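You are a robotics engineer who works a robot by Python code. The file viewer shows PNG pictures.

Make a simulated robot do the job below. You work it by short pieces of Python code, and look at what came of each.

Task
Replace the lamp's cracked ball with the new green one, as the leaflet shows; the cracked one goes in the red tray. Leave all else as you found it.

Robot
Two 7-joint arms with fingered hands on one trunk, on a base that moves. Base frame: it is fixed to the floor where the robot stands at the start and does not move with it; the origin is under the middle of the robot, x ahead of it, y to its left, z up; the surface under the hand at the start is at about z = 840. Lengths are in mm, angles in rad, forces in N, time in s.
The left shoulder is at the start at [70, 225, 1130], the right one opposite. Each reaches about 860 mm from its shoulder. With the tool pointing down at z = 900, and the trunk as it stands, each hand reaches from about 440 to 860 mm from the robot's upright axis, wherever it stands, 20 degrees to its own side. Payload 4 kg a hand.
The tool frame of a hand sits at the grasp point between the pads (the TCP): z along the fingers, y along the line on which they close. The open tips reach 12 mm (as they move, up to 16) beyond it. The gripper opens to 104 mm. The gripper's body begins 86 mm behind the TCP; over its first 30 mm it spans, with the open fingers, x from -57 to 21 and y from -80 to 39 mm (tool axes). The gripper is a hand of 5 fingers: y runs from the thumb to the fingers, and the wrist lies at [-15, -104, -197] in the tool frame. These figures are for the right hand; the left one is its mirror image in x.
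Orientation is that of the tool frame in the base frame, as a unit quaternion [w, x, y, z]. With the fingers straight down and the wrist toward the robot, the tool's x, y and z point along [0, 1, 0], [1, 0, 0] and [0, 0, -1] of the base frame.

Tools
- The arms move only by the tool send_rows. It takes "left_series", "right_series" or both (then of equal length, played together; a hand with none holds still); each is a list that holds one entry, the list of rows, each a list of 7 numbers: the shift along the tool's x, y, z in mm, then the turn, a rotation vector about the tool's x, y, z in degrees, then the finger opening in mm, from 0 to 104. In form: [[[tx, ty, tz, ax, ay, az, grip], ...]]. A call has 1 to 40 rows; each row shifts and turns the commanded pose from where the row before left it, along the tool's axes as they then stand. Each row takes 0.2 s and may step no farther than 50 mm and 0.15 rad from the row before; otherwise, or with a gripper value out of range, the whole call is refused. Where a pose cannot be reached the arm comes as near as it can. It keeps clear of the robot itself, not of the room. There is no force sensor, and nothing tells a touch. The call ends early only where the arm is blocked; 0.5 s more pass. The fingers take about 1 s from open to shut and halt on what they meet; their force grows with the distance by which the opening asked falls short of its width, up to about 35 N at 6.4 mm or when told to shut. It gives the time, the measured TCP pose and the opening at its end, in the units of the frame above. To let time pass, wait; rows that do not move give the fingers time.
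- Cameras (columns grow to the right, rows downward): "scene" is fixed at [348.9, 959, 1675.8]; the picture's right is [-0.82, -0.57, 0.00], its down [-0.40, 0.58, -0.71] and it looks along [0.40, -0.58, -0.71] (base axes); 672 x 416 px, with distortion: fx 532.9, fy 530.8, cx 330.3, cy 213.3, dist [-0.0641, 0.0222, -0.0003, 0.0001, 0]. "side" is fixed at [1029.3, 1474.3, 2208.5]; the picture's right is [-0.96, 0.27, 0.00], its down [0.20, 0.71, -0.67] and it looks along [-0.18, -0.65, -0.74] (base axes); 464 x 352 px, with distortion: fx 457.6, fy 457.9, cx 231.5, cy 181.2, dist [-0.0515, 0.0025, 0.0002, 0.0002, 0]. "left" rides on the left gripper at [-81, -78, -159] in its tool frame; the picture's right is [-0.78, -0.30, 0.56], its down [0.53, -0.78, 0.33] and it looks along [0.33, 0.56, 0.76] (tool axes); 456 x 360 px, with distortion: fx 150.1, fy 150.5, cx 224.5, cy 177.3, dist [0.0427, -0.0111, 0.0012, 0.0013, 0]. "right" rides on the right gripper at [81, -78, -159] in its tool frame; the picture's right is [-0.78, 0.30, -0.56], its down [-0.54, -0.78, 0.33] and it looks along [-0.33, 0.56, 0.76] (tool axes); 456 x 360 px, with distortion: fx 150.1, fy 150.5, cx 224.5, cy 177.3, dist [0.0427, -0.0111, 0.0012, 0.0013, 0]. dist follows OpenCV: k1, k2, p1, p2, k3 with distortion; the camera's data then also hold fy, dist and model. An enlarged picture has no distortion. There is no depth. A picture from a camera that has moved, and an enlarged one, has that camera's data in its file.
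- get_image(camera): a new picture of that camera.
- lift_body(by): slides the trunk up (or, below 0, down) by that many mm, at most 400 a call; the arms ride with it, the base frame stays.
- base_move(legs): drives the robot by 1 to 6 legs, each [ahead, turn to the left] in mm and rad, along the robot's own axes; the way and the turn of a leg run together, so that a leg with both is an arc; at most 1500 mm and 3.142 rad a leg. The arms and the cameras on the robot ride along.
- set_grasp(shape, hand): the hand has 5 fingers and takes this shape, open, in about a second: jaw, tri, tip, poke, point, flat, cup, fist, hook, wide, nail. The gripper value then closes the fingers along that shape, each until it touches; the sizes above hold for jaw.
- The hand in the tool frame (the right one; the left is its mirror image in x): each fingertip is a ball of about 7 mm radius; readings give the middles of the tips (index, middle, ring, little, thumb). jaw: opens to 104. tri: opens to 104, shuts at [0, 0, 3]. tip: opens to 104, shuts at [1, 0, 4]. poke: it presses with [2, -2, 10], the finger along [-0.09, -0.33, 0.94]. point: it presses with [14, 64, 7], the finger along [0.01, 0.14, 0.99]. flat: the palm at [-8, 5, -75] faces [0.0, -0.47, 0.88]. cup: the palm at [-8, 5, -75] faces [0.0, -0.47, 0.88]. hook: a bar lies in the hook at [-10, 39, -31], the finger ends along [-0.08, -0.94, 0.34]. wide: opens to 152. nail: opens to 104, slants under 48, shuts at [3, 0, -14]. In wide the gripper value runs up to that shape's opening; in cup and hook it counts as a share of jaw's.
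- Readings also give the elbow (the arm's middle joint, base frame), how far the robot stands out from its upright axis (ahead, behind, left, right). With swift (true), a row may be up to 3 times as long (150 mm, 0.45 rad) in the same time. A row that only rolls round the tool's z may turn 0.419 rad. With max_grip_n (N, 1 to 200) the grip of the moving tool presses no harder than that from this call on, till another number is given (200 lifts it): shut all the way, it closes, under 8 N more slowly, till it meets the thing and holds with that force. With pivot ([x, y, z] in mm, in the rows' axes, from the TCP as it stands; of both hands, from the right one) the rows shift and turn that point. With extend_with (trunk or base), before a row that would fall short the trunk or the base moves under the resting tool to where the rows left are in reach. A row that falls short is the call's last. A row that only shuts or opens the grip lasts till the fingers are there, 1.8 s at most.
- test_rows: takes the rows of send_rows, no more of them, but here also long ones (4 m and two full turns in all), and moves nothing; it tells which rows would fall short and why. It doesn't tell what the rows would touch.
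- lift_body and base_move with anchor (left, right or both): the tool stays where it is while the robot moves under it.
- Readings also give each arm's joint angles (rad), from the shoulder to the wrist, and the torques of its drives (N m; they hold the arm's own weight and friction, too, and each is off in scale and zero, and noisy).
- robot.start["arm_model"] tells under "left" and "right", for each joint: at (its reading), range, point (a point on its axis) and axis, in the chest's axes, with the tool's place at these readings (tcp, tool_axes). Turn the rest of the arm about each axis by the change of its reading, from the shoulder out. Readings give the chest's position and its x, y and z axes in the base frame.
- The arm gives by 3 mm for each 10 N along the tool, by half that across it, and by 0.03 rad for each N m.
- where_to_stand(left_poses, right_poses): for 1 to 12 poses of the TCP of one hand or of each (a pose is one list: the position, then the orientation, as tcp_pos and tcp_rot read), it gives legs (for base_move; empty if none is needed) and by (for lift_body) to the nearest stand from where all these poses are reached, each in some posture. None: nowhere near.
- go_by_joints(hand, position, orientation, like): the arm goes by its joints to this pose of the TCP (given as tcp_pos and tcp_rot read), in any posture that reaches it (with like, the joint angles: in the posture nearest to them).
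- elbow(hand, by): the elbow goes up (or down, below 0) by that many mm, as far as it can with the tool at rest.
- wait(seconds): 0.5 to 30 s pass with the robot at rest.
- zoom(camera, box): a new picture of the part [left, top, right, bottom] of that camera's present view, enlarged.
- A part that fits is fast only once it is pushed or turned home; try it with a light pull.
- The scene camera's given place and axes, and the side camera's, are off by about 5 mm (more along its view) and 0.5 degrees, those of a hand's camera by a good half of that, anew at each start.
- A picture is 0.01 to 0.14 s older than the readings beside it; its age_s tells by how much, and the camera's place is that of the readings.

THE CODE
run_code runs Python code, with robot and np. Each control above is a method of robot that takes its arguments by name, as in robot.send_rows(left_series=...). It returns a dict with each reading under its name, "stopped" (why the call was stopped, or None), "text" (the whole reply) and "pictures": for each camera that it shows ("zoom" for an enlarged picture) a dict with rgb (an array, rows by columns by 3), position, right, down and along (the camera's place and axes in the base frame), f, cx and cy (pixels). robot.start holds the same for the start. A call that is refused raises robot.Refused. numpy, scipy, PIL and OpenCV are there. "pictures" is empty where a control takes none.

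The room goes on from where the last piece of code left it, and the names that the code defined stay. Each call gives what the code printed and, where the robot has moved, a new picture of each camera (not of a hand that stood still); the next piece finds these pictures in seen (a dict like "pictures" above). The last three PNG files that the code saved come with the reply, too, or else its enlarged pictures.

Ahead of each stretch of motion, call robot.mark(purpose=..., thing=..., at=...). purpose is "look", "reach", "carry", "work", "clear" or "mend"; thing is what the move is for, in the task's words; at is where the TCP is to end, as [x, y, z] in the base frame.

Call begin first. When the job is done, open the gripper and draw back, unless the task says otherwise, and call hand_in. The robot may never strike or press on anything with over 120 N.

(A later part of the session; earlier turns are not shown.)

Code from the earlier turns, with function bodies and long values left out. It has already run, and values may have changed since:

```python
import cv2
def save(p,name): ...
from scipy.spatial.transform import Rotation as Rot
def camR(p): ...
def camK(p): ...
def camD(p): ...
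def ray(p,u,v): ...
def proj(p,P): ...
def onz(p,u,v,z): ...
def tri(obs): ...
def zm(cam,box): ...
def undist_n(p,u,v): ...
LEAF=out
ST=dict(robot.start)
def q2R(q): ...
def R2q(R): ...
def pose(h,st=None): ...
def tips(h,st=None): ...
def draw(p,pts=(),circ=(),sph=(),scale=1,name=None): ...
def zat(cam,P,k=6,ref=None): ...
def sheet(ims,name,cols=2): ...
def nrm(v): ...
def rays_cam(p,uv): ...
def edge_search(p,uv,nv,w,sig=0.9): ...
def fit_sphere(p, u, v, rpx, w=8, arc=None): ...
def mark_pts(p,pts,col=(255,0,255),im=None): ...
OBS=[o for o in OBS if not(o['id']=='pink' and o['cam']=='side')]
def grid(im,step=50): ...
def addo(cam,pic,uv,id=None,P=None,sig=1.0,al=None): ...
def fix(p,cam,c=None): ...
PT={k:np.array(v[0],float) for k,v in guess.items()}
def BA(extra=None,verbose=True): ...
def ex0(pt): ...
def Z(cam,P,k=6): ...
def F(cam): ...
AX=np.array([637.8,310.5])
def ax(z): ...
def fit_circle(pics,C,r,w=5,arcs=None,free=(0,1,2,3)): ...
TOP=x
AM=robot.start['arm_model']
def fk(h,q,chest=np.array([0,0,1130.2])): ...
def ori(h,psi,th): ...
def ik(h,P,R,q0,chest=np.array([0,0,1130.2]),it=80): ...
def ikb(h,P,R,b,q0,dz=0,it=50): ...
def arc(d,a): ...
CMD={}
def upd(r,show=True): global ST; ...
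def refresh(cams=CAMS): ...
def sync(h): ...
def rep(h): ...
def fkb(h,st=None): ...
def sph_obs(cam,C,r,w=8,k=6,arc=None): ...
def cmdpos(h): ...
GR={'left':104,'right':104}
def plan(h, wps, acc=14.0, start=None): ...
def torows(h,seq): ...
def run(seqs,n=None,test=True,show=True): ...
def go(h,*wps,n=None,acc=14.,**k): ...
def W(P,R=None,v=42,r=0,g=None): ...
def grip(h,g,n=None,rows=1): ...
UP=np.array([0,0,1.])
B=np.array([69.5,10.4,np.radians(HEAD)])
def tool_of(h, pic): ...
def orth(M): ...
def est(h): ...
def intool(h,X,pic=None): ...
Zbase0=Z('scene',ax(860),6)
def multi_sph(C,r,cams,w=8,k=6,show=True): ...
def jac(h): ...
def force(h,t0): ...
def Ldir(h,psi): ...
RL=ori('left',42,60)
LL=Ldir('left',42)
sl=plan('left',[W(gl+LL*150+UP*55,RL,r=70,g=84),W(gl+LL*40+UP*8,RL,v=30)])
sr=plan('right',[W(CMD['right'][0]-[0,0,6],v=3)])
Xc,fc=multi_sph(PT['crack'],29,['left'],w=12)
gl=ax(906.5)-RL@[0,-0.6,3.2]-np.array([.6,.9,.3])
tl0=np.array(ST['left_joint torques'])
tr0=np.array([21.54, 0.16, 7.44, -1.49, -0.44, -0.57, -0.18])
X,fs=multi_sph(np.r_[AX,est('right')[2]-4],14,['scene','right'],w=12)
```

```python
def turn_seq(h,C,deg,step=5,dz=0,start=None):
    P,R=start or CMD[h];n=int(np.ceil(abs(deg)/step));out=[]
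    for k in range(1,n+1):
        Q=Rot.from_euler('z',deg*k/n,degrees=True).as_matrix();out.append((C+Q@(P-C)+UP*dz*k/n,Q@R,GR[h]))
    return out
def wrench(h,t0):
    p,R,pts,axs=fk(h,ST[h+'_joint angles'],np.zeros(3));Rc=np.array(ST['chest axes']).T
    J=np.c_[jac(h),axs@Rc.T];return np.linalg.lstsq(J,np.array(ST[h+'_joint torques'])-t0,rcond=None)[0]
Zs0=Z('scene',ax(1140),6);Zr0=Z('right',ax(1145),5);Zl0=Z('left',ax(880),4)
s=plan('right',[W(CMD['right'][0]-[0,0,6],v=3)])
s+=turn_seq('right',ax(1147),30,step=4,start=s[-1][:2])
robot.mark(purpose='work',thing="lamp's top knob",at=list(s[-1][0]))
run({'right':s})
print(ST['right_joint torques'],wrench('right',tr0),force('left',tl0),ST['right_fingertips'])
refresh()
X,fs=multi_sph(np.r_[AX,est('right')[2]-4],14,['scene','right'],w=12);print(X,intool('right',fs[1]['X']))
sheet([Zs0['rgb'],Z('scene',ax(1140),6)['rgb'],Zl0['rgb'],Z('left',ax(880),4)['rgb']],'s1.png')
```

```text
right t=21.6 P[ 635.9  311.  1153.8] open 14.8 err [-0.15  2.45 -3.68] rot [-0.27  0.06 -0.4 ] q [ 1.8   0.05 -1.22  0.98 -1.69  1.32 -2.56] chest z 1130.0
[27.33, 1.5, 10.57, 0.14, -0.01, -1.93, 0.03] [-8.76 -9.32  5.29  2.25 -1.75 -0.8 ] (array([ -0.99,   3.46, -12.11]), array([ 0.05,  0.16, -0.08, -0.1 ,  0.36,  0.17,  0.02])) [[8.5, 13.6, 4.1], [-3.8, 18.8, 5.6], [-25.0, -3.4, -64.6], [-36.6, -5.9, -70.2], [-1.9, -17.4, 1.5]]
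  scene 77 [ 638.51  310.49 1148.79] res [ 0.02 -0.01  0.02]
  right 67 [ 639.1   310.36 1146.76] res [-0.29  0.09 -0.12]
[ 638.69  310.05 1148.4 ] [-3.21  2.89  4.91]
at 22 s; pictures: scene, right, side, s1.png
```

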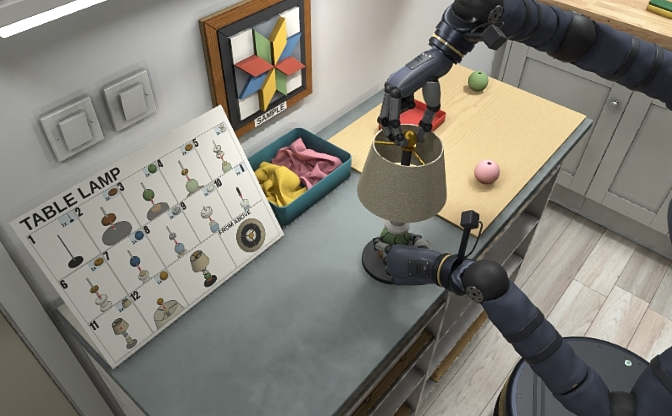

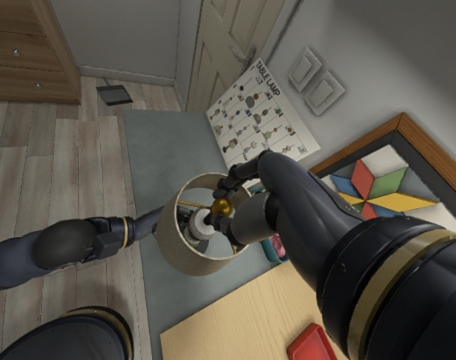

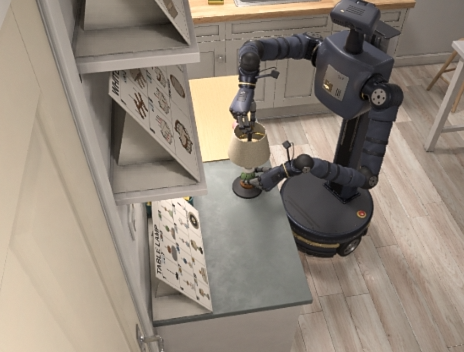

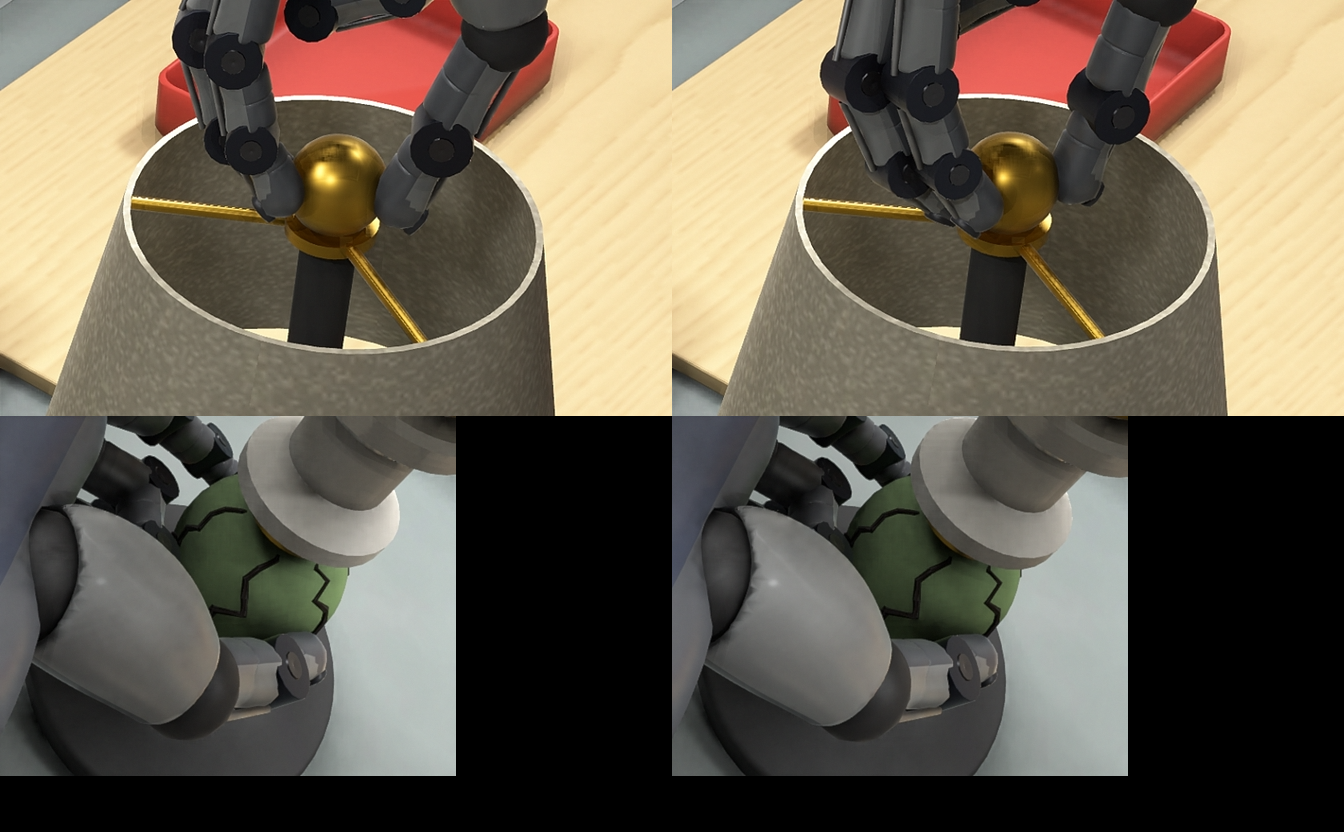

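```python
def rel_fin(z,zf=1148):
    x,e=fit_circle([z],TOP[:3],TOP[3],w=6,free=(0,1,3))
    C=np.r_[x[:2],zf];u,v=proj(z,C);c=camR(z)@(C-z['position'])
    f=fit_sphere(z,u,v,14*z['f']/c[2],w=6);o,d=ray(z,*f['uv'])
    t=((x[:2]-o[:2])@d[:2])/(d[:2]@d[:2]);P=o+t*d
    return x,(P-x[:3]),f['al']*t,f['n']
z0=fix([o for o in OBS if o['id']=='fin' and o['cam']=='scene'][0]['pic'],'scene')
Zs1=Z('scene',ax(1140),6)
for z in (z0,Zs0,Zs1): print(rel_fin(z))
def crop(z,P,hw=70,s=4):
    u,v=[int(round(a)) for a in proj(z,P)];im=np.pad(z['rgb'],((hw,hw),(hw,hw),(0,0)))[v:v+2*hw,u:u+2*hw].astype(np.uint8);return cv2.resize(im,None,fx=s,fy=s,interpolation=cv2.INTER_CUBIC)
sheet([crop(z,ax(1140),80,3) for z in (z0,Zs0,Zs1)],'s1.png',3)
```

```text
(array([ 637.91,  310.22, 1135.67,   56.14]), array([ 0.01,  0.  , 11.68]), np.float64(13.96293034095706), 101)
(array([ 638.59,  309.47, 1135.67,   56.18]), array([ 0.06,  0.03, 11.7 ]), np.float64(14.014128584702936), 74)
(array([ 639.06,  308.61, 1135.67,   56.16]), array([ 0.18,  0.08, 11.64]), np.float64(14.042274647975512), 72)
at 22 s; pictures: s1.png
```

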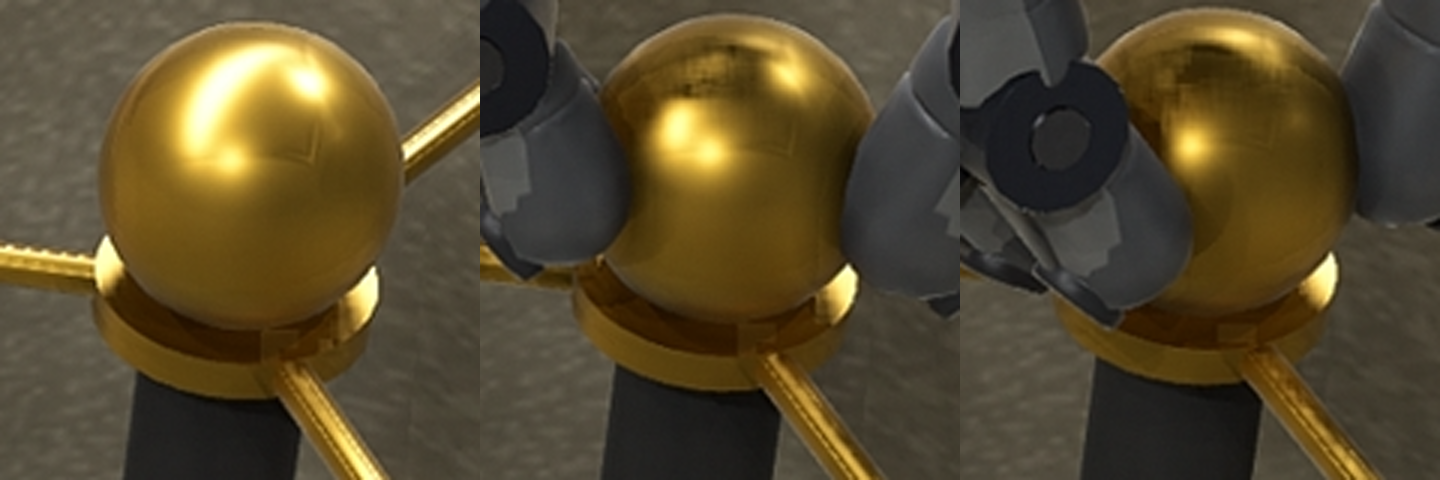

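```python
Zbase2=Z('scene',ax(860),6)
zsd0=fix([o for o in OBS if o['id']=='crack' and o['cam']=='side'][0]['pic'],'side')
zsd1=Z('side',PT['crack'],6)
Zl1=Z('left',ax(880),4)
def gam(im,g=.6): return (255*(im/255.)**g).astype(np.uint8)
sheet([gam(crop(Zbase0,ax(865),110,3)),gam(crop(Zbase2,ax(865),110,3)),gam(crop(zsd0,ax(865),110,3)),gam(crop(zsd1,ax(865),110,3))],'s1.png',2)
sheet([gam(cv2.resize(z['rgb'].astype(np.uint8),None,fx=2,fy=2),.5) for z in (Zl0,Zl1)],'s2.png')
```

```text
at 22 s; pictures: s1.png, s2.png
```

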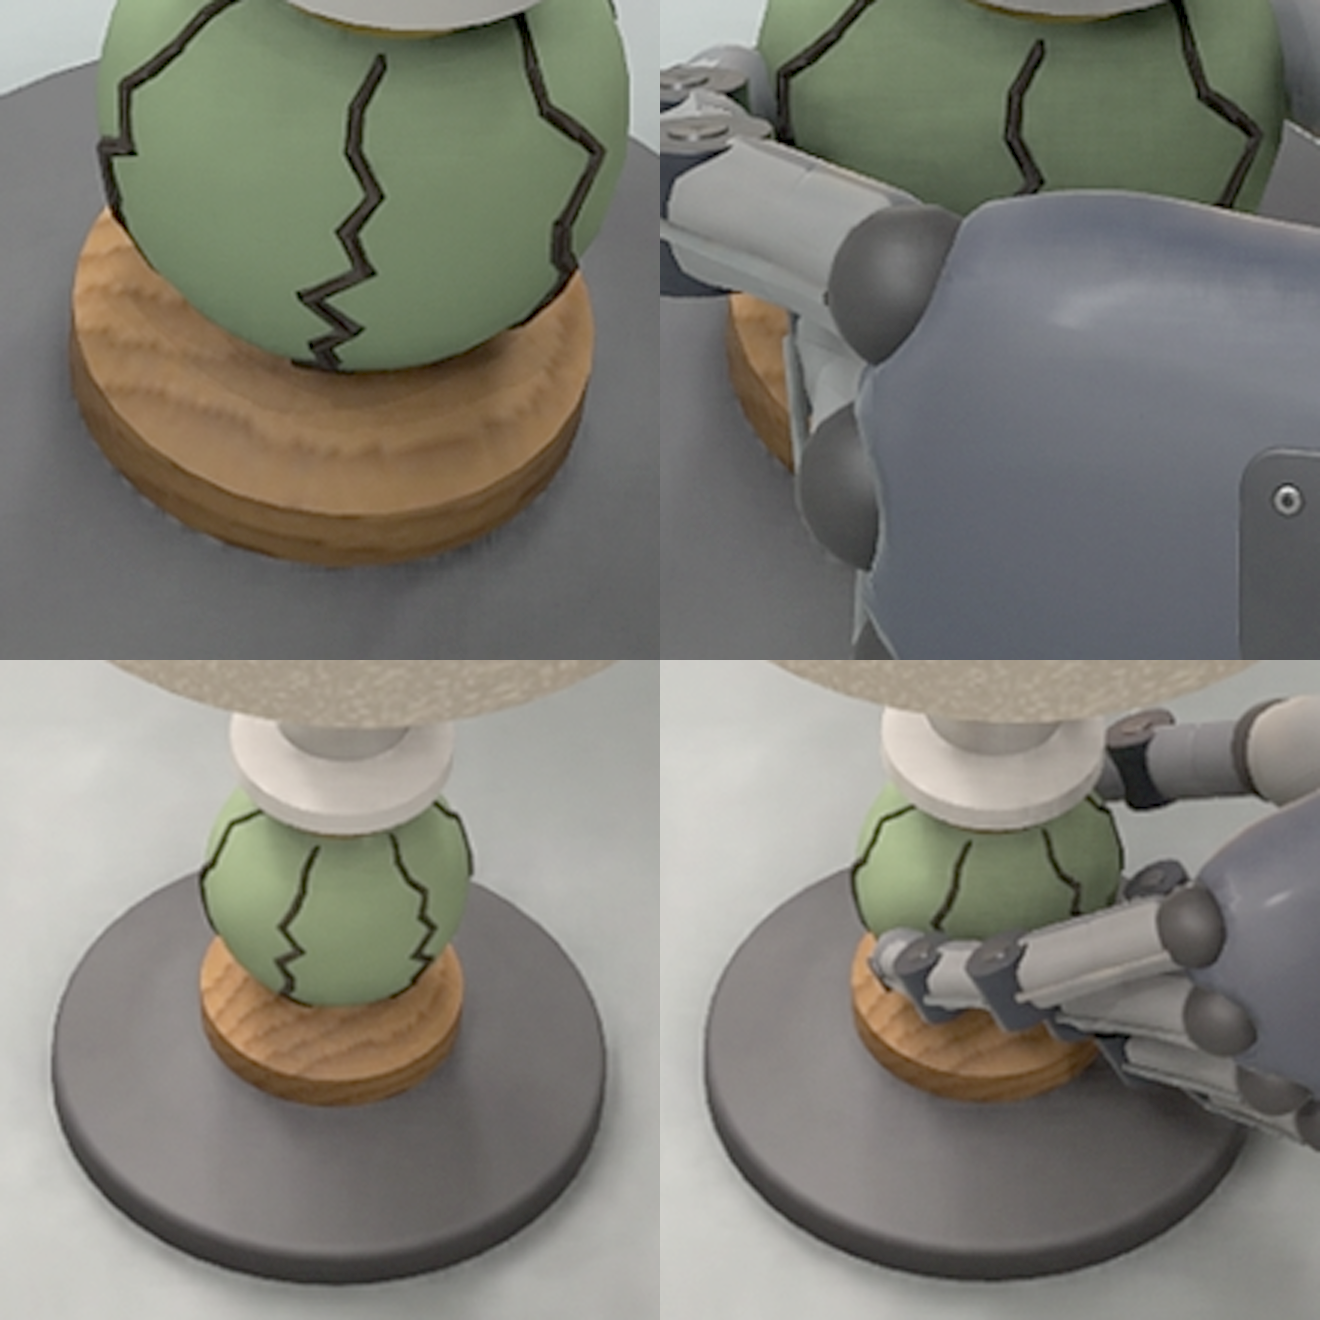

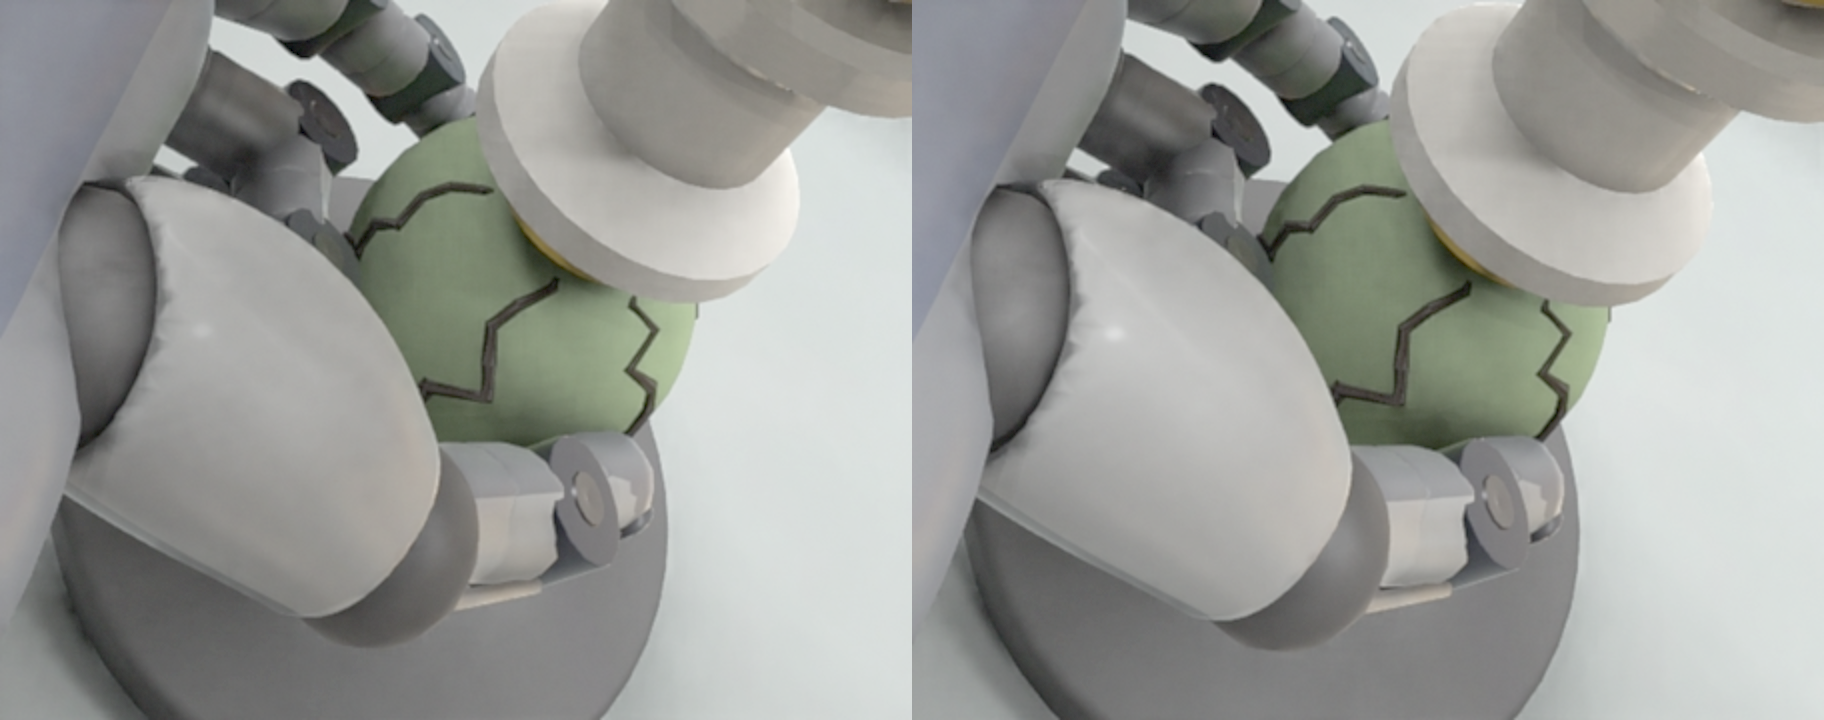

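```python
def rel3(show=True):
    zs=[Z('scene',ax(1140),6),Z('side',ax(1120),6),Z('right',ax(1138),2.6)];out=[];A=np.zeros((3,3));b=np.zeros(3)
    for z in zs:
        x,e=fit_circle([z],TOP[:3],TOP[3],w=6 if z['cam']!='side' else 4,free=(0,1,2))
        C=x[:3]+[0,0,REL[2]];u,v=proj(z,C);c=camR(z)@(C-z['position'])
        f=fit_sphere(z,u,v,14*z['f']/c[2],w=5 if z['cam']!='side' else 2.5);o,d=ray(z,*f['uv']);M=np.eye(3)-np.outer(d,d)
        w={'scene':1,'side':.2,'right':1}[z['cam']];A+=w*M;b+=w*M@(o-x[:3]);out.append((z['cam'],x[:3],M@(o-C),f['n']))
    if show:
        for o in out:print(o)
    return np.linalg.solve(A,b)
REL=np.array([0,0,11.65]);print('rel',rel3())
s=turn_seq('right',np.array([638.5,309.8,1147]),25,step=3.2,dz=9)
print(robot.test_rows(right_series=[torows('right',s)])['text'])
sl=plan('left',[W(CMD['left'][0]-[0,0,4],v=2)])
run({'right':s,'left':sl})
print(ST['right_joint torques'],force('left',tl0),ST['right_fingertips'])
refresh()
X,fs=multi_sph(np.r_[AX,est('right')[2]-5],14,['scene','right'],w=12);print(X,intool('right',fs[1]['X']))
sheet([f['im'] for f in fs],'s1.png')
```

```text
('scene', array([ 638.85,  309.07, 1136.05]), array([ 0.19,  0.1 , -0.02]), 75)
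('side', array([ 637.17,  303.03, 1129.83]), array([-0.27, -0.64,  0.8 ]), 74)
('right', array([ 639.03,  310.38, 1135.27]), array([-0.09,  0.13, -0.02]), 70)
rel [-0.04  0.12 11.85]
right hand would fall short: row 7, 8 (row 7: joint 7 at its end (1 is at the shoulder); short by 1.0 mm and 0.052 rad; another posture of the arm reaches the last pose; with extend_with the robot looks for a place from which the rows are in reach)
right fingertips at the last pose, as now bent (base frame): [[632.0, 325.0, 1164.0], [646.0, 325.0, 1160.0], [674.0, 290.0, 1222.0], [685.0, 284.0, 1224.0], [632.0, 292.0, 1163.0]]
right hand would fall short: row 7, 8 (row 7: joint 7 at its end (1 is at the shoulder); short by 1.0 mm and 0.052 rad; another posture of the arm reaches the last pose; with extend_with the robot looks for a place from which the rows are in reach)
left fingertips at the last pose, as now bent (base frame): [[662.0, 329.0, 891.0], [597.0, 350.0, 914.0], [586.0, 361.0, 903.0], [579.0, 368.0, 895.0], [613.0, 286.0, 892.0]]
right fingertips at the last pose, as now bent (base frame): [[632.0, 325.0, 1164.0], [646.0, 325.0, 1160.0], [674.0, 290.0, 1222.0], [685.0, 284.0, 1224.0], [632.0, 292.0, 1163.0]]
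Traceback (most recent call last):
  File "code29", line 16, in <module>
    run({'right':s,'left':sl})
    ~~~^^^^^^^^^^^^^^^^^^^^^^^
  File "code18", line 42, in run
    if 'every row is in reach' not in t['text']: print(t['text']);raise Exception('not in reach')
                                                                  ^^^^^^^^^^^^^^^^^^^^^^^^^^^^^^^
Exception: not in reach
at 22 s; pictures: scene, side, 187_zoom.png, 188_zoom.png, 189_zoom.png
```

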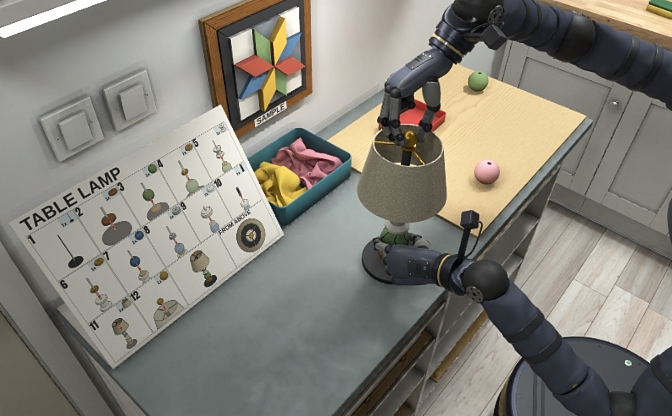

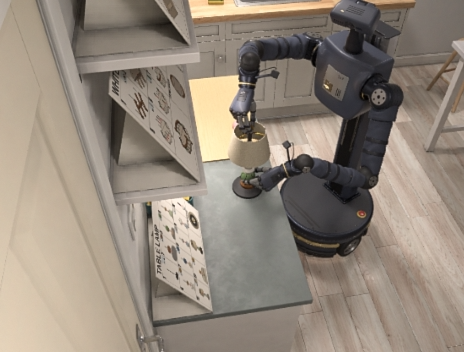

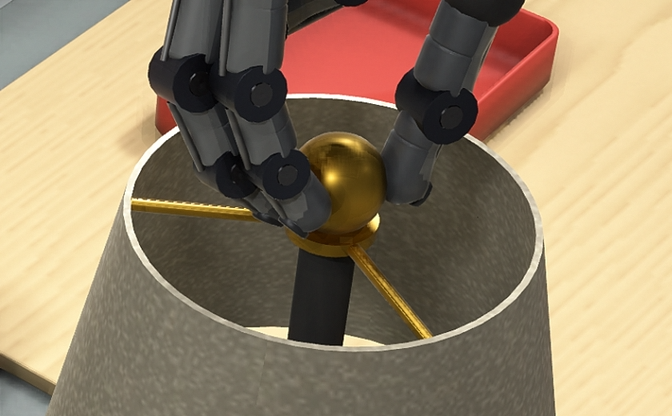

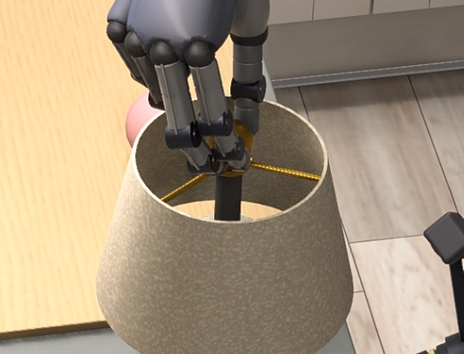

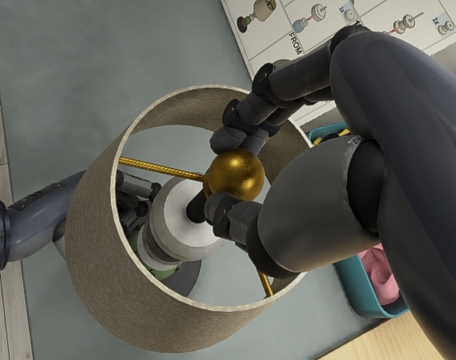

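```python
s=turn_seq('right',np.array([638.5,309.8,1147]),15,step=2.2,dz=11)
sl=plan('left',[W(CMD['left'][0]-[0,0,5],v=2)])
run({'right':s,'left':sl})
print(ST['right_joint torques'],force('left',tl0),ST['right_fingertips'])
refresh()
X,fs=multi_sph(np.r_[AX,est('right')[2]-5],14,['scene','right'],w=12);print(X,intool('right',fs[1]['X']))
sheet([f['im'] for f in fs],'s1.png')
if X[2]<1150: print(rel3(),rel_fin(Z('scene',ax(1140),6)))
```

```text
right t=23.7 P[ 635.7  307.1 1171.4] open 3.6 err [-0.76 -0.86  2.92] rot [ 0.5  -0.38 -0.12] q [ 1.81 -0.01 -1.13  0.76 -1.55  1.37 -2.96] chest z 1130.0
left t=23.7 P[636.5 309.6 900.4] open 45.6 err [ 0.71 -2.46 10.6 ] rot [-0.19 -1.24 -0.03] q [ 0.4   0.38 -0.34  1.82  0.53 -0.87  1.24] chest z 1130.0
[19.32, -1.99, 5.07, 0.94, 0.38, -0.61, -0.17] (array([ -2.91,   3.37, -11.48]), array([ 0.06,  0.18, -0.05, -0.13,  0.51,  0.16,  0.13])) [[8.9, 6.6, 2.8], [-10.4, 3.5, 1.0], [-25.4, -6.8, -60.6], [-36.4, -8.3, -64.4], [-0.2, -2.7, -0.1]]
  scene 50 [ 603.66  385.69 1227.48] res [ 0.2   0.51 -0.54]
  right 48 [ 619.75  298.15 1210.97] res [ 0.93 -5.43 -1.17]
[ 634.88  314.71 1173.16] [ 18.56 -15.5  -35.24]
at 24 s; pictures: scene, right, left, side, s1.png
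```

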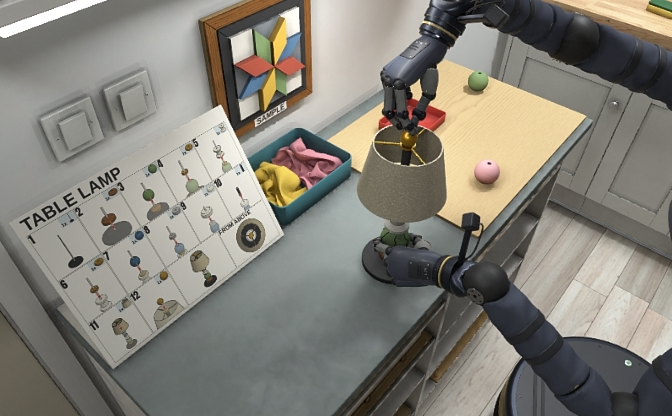

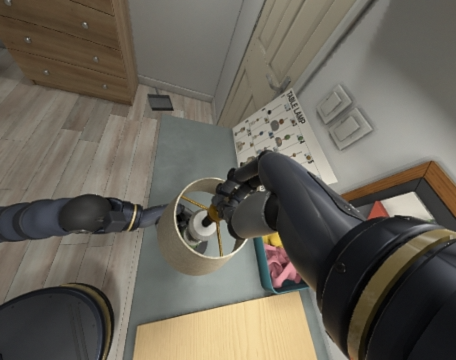

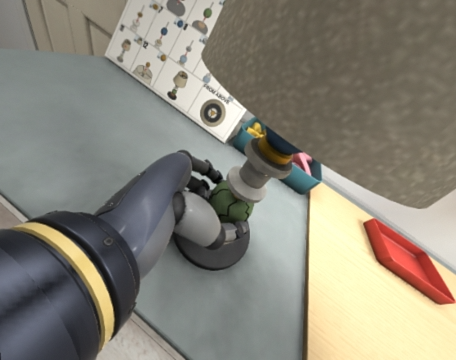

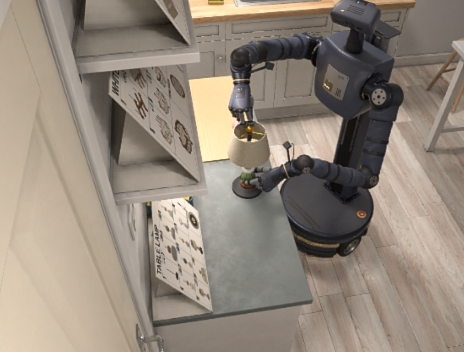

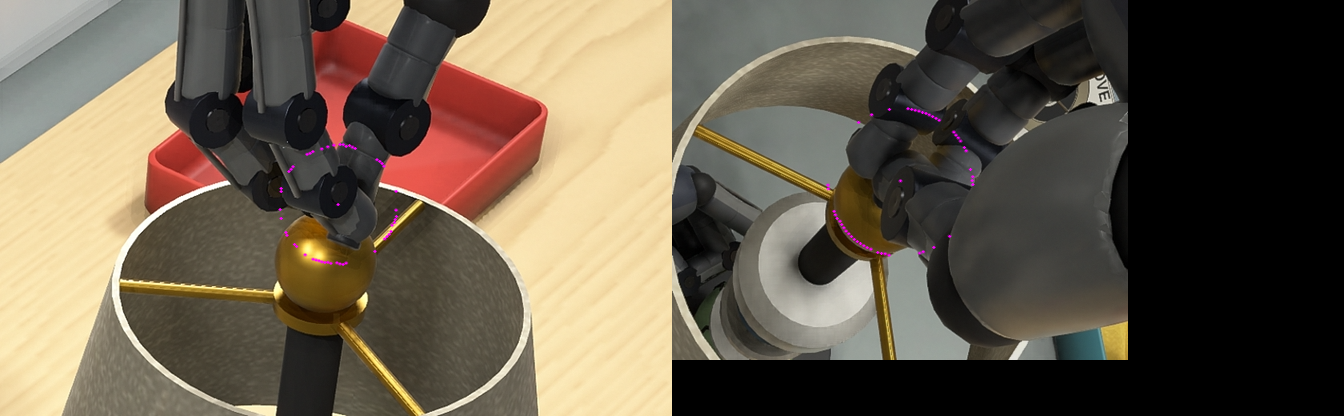

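```python
for i in range(2):
    print(rel3(show=i==0))
Zs2=Z('scene',ax(1140),6)
print(rel_fin(Zs2))
x,e=fit_circle([Z('scene',ax(1125),5),Z('side',ax(1100),6)],TOP[:3],TOP[3],w=8);print(x,e)
Xc,fc=multi_sph(PT['crack'],29,['scene','side','left'],w=8);print(Xc)
zl=Z('left',ax(1010),4)
sheet([crop(z,ax(1140),80,4) for z in (z0,Zs2)]+[gam(crop(Z('side',ax(1140),6),ax(1140),80,4)),gam(crop(Z('right',ax(1140),6),ax(1140),160,2))],'s1.png',2)
```

```text
('scene', array([ 639.42,  308.63, 1136.02]), array([ 0.  ,  0.21, -0.26]), 81)
('side', array([ 637.83,  302.95, 1130.21]), array([ 0.15, -0.33,  0.31]), 92)
('right', array([ 639.37,  310.5 , 1137.26]), array([-0.76, -0.4 , -0.39]), 65)
[-0.2  -0.28 11.02]
[ 0.02 -0.12 11.25]
(array([ 639.61,  308.2 , 1135.67,   56.15]), array([ 0.08,  0.04, 11.24]), np.float64(13.688596080701302), 81)
[ 639.53  308.42 1135.83   56.1 ] 0.22316977885786837
  scene 45 [641.12 305.34 900.82] res [ 0.19 -0.5   0.49]
  side 49 [622.27 264.23 851.21] res [-0.49  1.41 -1.11]
  left 49 [639.98 309.85 904.15] res [-0.31 -0.5  -0.21]
[638.79 310.62 905.99]
at 24 s; pictures: s1.png
```

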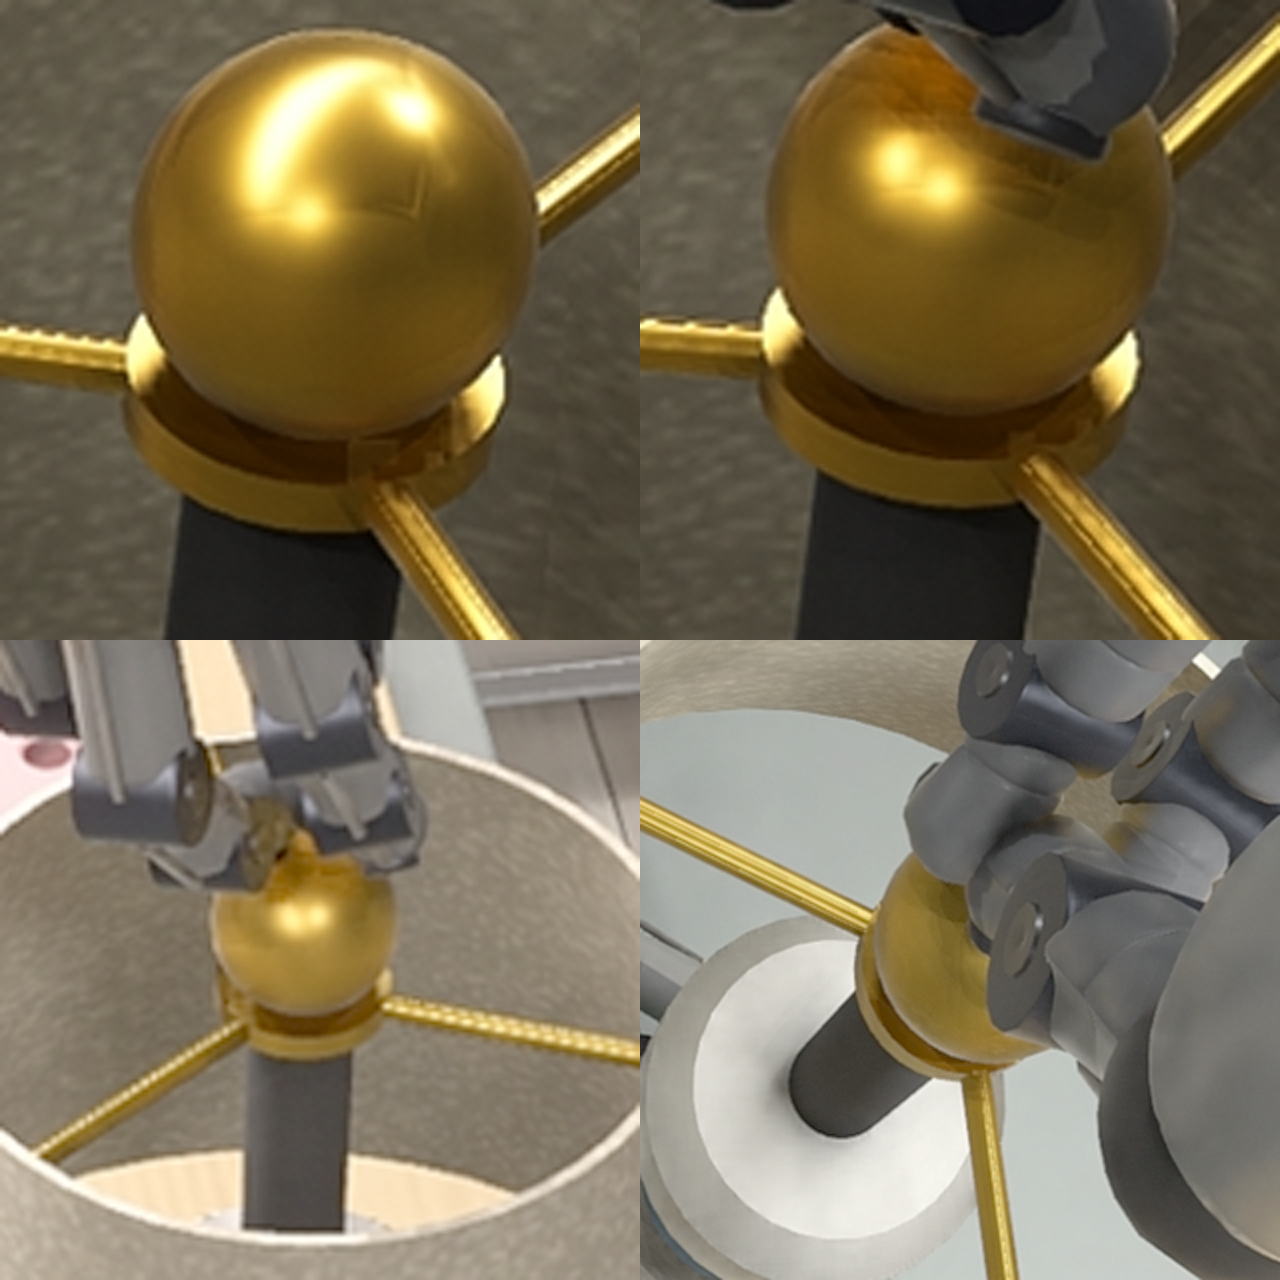

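```python
a=zm('side',[105,60,185,120]);b=zm('side',[125,105,205,165]);c=zm('side',[145,0,225,60])
sheet([cv2.resize(z['rgb'].astype(np.uint8),None,fx=2,fy=2,interpolation=cv2.INTER_CUBIC) for z in (a,b,c)],'s1.png',2)
z=zm('scene',[176,105,246,175]);z2=zm('scene',[140,195,210,265])
sheet([cv2.resize(LEAF[760:900,1150:1270],None,fx=6,fy=6,interpolation=cv2.INTER_CUBIC),cv2.resize(LEAF[260:400,1610:1730],None,fx=6,fy=6,interpolation=cv2.INTER_CUBIC),cv2.resize(LEAF[280:420,215:335],None,fx=6,fy=6,interpolation=cv2.INTER_CUBIC)],'s2.png',3)
```

```text
at 24 s; pictures: s1.png
```

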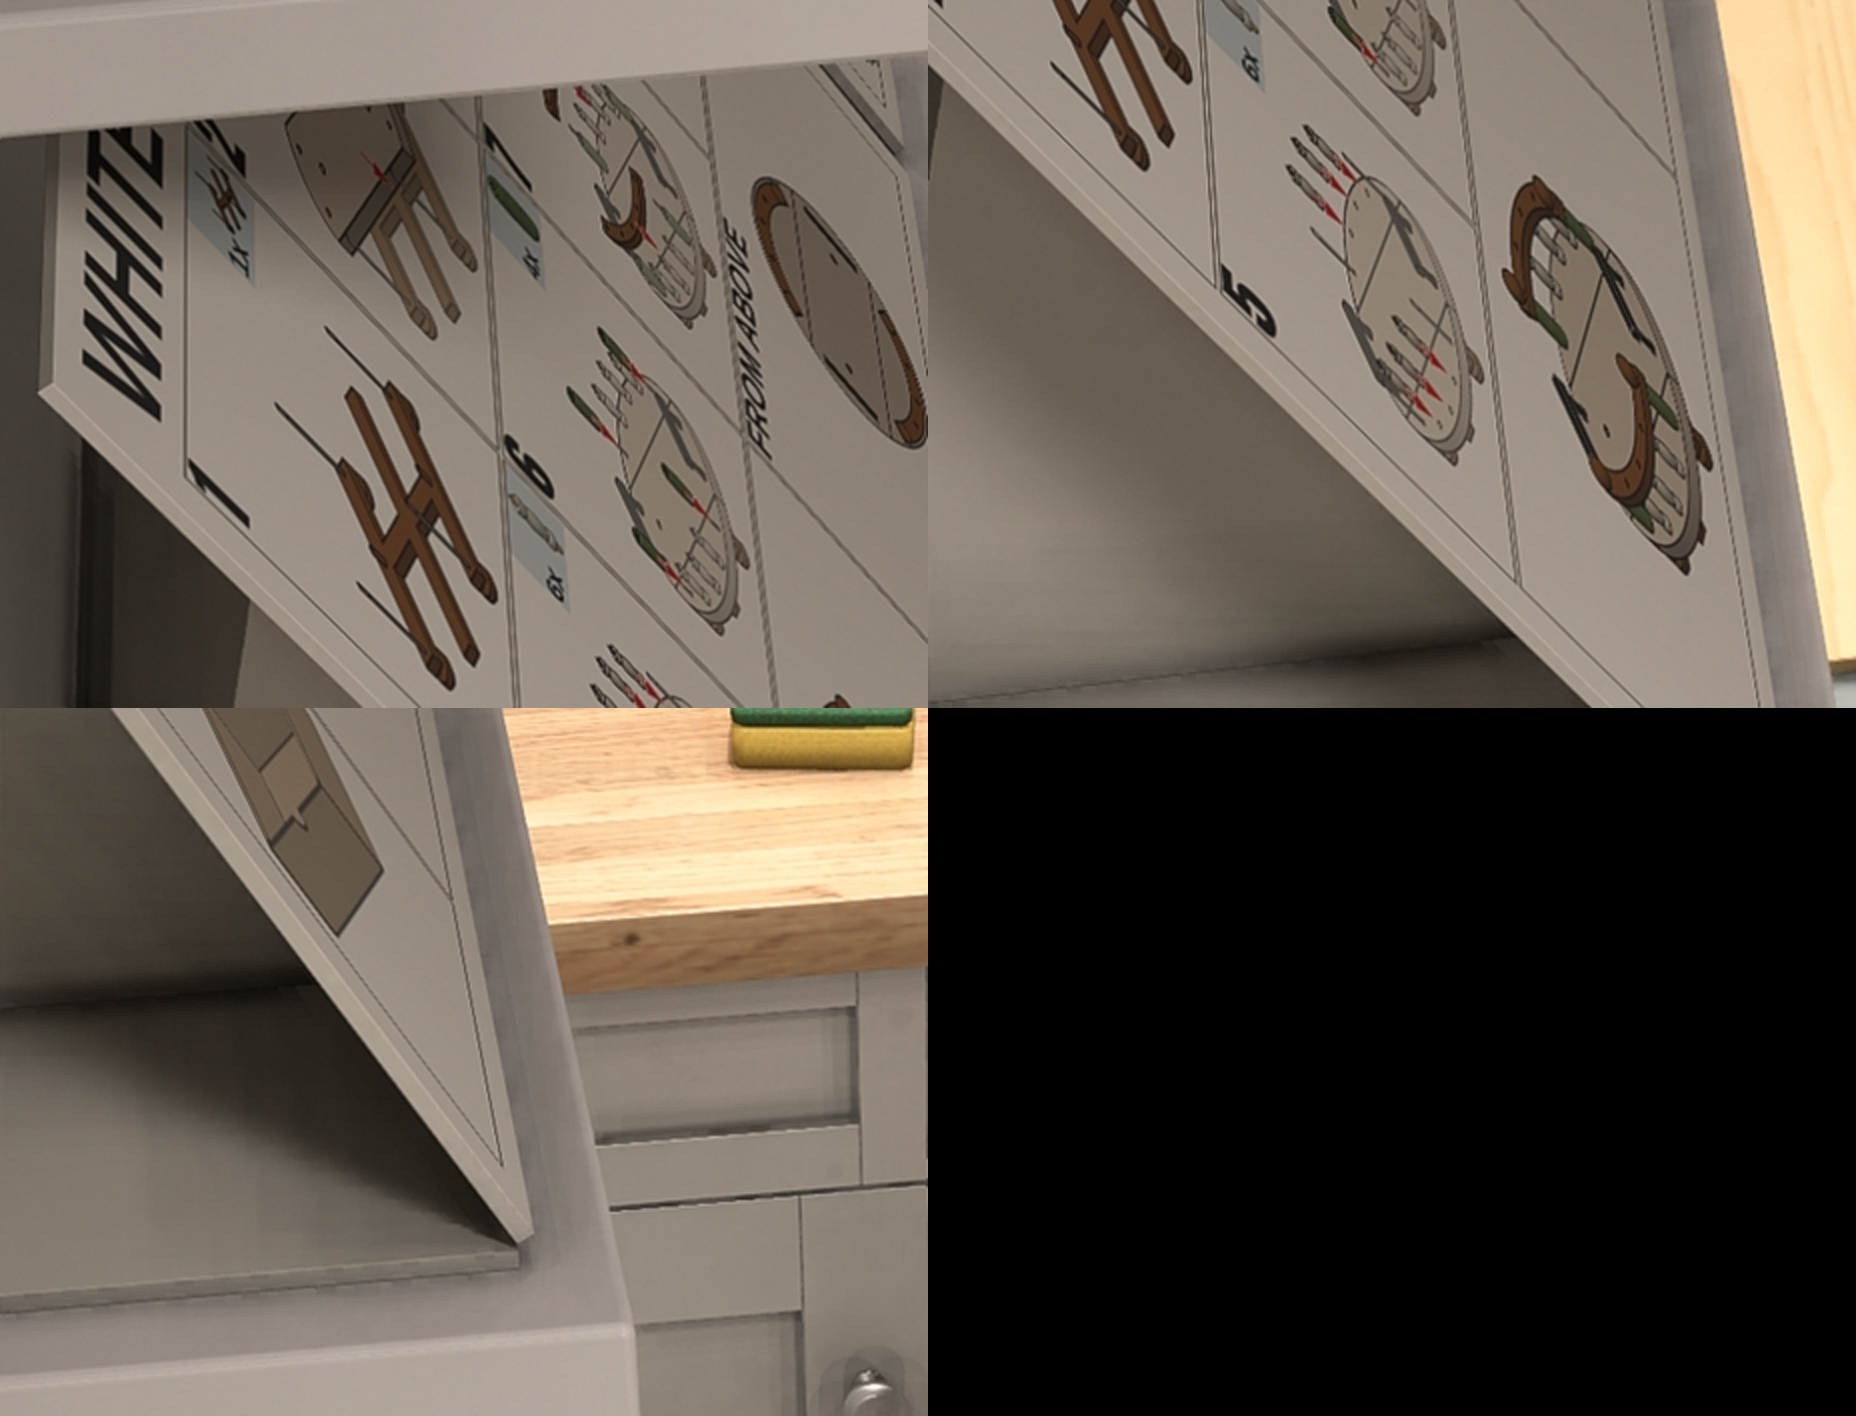

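View /workdir/runs/start0/s2.png

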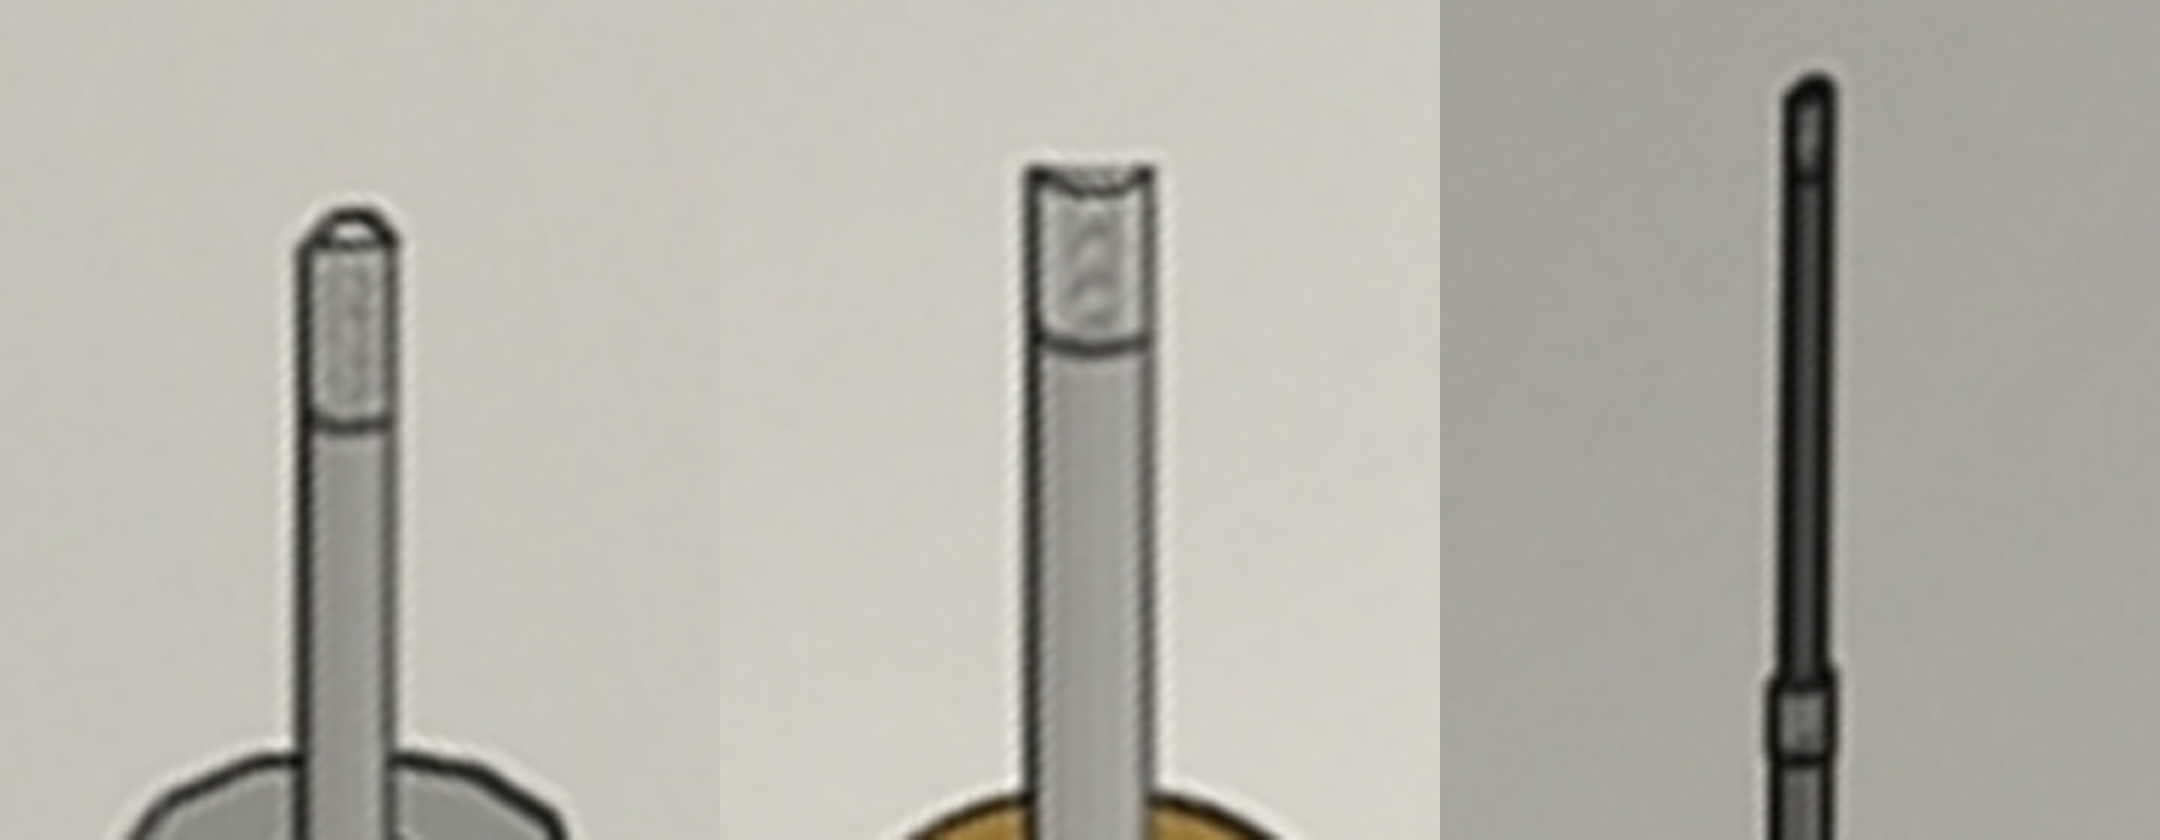

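```python
import time
def fk2(h,q):
    m=AM2[h];R=np.eye(3);t=np.zeros(3);pts=np.zeros((7,3));axs=np.zeros((7,3))
    for i in range(7):
        p=m['p'][i];pts[i]=R@p+t;axs[i]=R@m['a'][i];a=q[i]-m['at'][i];K=m['K'][i]
        Ri=np.eye(3)+np.sin(a)*K+(1-np.cos(a))*m['K2'][i];t=t+R@(p-Ri@p);R=R@Ri
    return R@m['tcp']+t,R@m['T'],pts,axs
AM2={}
for h in GR:
    a=np.array([nrm(x) for x in AM[h]['axis']]);K=np.array([[[0,-z,y],[z,0,-x],[-y,x,0]] for x,y,z in a])
    AM2[h]=dict(p=np.array(AM[h]['point']),a=a,K=K,K2=K@K,at=np.array(AM[h]['at']),tcp=np.array(AM[h]['tcp']),T=orth(np.array(AM[h]['tool_axes']).T),rg=np.array(AM[h]['range']))
def ik2(h,P,R,b,q0,dz=0,it=12):
    c,s=np.cos(b[2]),np.sin(b[2]);Rb=np.array([[c,-s,0],[s,c,0],[0,0,1]]);P=Rb.T@(np.array(P,float)-[b[0],b[1],1130.2+dz]);R=Rb.T@R
    rg=AM2[h]['rg'];q=np.array(q0,float);mid=rg.mean(1);hf=np.ptp(rg,axis=1)/2
    for k in range(it):
        p,Rq,pts,axs=fk2(h,q);e=np.r_[(P-p)/300,cv2.Rodrigues(R@Rq.T)[0].ravel()]
        J=np.r_[np.cross(axs,p-pts).T/300,axs.T];Ji=J.T@np.linalg.inv(J@J.T+3e-4*np.eye(6))
        g=-0.1*((q-mid)/hf)**7;dq=Ji@e+(np.eye(7)-Ji@J)@g*(k<it-4);q=np.clip(q+dq*min(1,.3/(np.abs(dq).max()+1e-9)),rg[:,0],rg[:,1])
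    return q,(np.linalg.norm(e[:3])+np.linalg.norm(e[3:]))*300,np.minimum(q-rg[:,0],rg[:,1]-q).min(),pts@Rb.T+[b[0],b[1],1130.2+dz]
def flip(q): q=np.array(q,float);q[4]-=np.pi*np.sign(q[4]);q[5]*=-1;q[6]-=np.pi*np.sign(q[6]);return q
def yawrange(h,P,th,b,q0,dz,psi0):
    q,e,m,_=ik2(h,P,ori(h,psi0,th),b,q0,dz,60)
    if e>2: return None
    out=[]
    for sg in (-1,1):
        qq=q;ps=psi0
        while abs(ps-psi0)<250:
            q2,e,m,_=ik2(h,P,ori(h,ps+sg*10,th),b,qq,dz)
            if e>2 or m<.08 or q2[3]<.35 or np.abs(q2-qq).max()>.8: break
            qq=q2;ps+=sg*10
        out.append(ps)
    return out
qr=np.array([1.87,0.02,-1.35,1.1,-1.91,1.44,-1.91]);ql=np.array(robot.start['left_joint angles'])
t=time.time()
for name,b in (('now',B),('+80',B+[76,26,0]),('+60,turn.25',B+[53,27,.25])):
  for z,th in ((1150,5),(1045,28)):
    for dz in (0,150,300):
        print(name,z,th,dz,'R',yawrange('right',ax(z),th,b,qr,dz,15),'Rflip',yawrange('right',ax(z),th,b,flip(qr),dz,15),'L',yawrange('left',ax(z),th,b,ql,dz,15))
print(time.time()-t)
```

```text
now 1150 5 0 R [-15, 55] Rflip [-15, 85] L [-65, 95]
now 1150 5 150 R [-25, 55] Rflip [-25, 105] L [-85, 95]
now 1150 5 300 R [-25, 65] Rflip [-25, 105] L [-85, 75]
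now 1045 28 0 R [-55, 55] Rflip [-55, 75] L [-45, 75]
now 1045 28 150 R [-55, 55] Rflip [-55, 75] L [-45, 85]
now 1045 28 300 R [-45, 45] Rflip [-45, 65] L [-35, 125]
+80 1150 5 0 R [-35, 65] Rflip [-35, 125] L [-95, 105]
+80 1150 5 150 R [-35, 75] Rflip [-45, 145] L [-115, 125]
+80 1150 5 300 R [-35, 75] Rflip [-45, 145] L [-145, 55]
+80 1045 28 0 R [-55, 65] Rflip [-65, 105] L [-75, 65]
+80 1045 28 150 R [-55, 65] Rflip [-35, 105] L [-85, 65]
+80 1045 28 300 R [-55, 45] Rflip [-55, 95] L [-75, 115]
+60,turn.25 1150 5 0 R [-45, 75] Rflip [-45, 145] L [-65, 95]
+60,turn.25 1150 5 150 R [-65, 75] Rflip [-65, 165] L [-85, 105]
+60,turn.25 1150 5 300 R [-85, 75] Rflip [-75, 175] L [-85, 75]
+60,turn.25 1045 28 0 R [-75, 65] Rflip [-45, 125] L [-45, 85]
+60,turn.25 1045 28 150 R [-85, 65] Rflip [-25, 125] L [-45, 85]
+60,turn.25 1045 28 300 R [15, 55] Rflip [-45, 105] L [-35, 105]
8.922465324401855
at 24 s; pictures: none, as the robot has not moved
```

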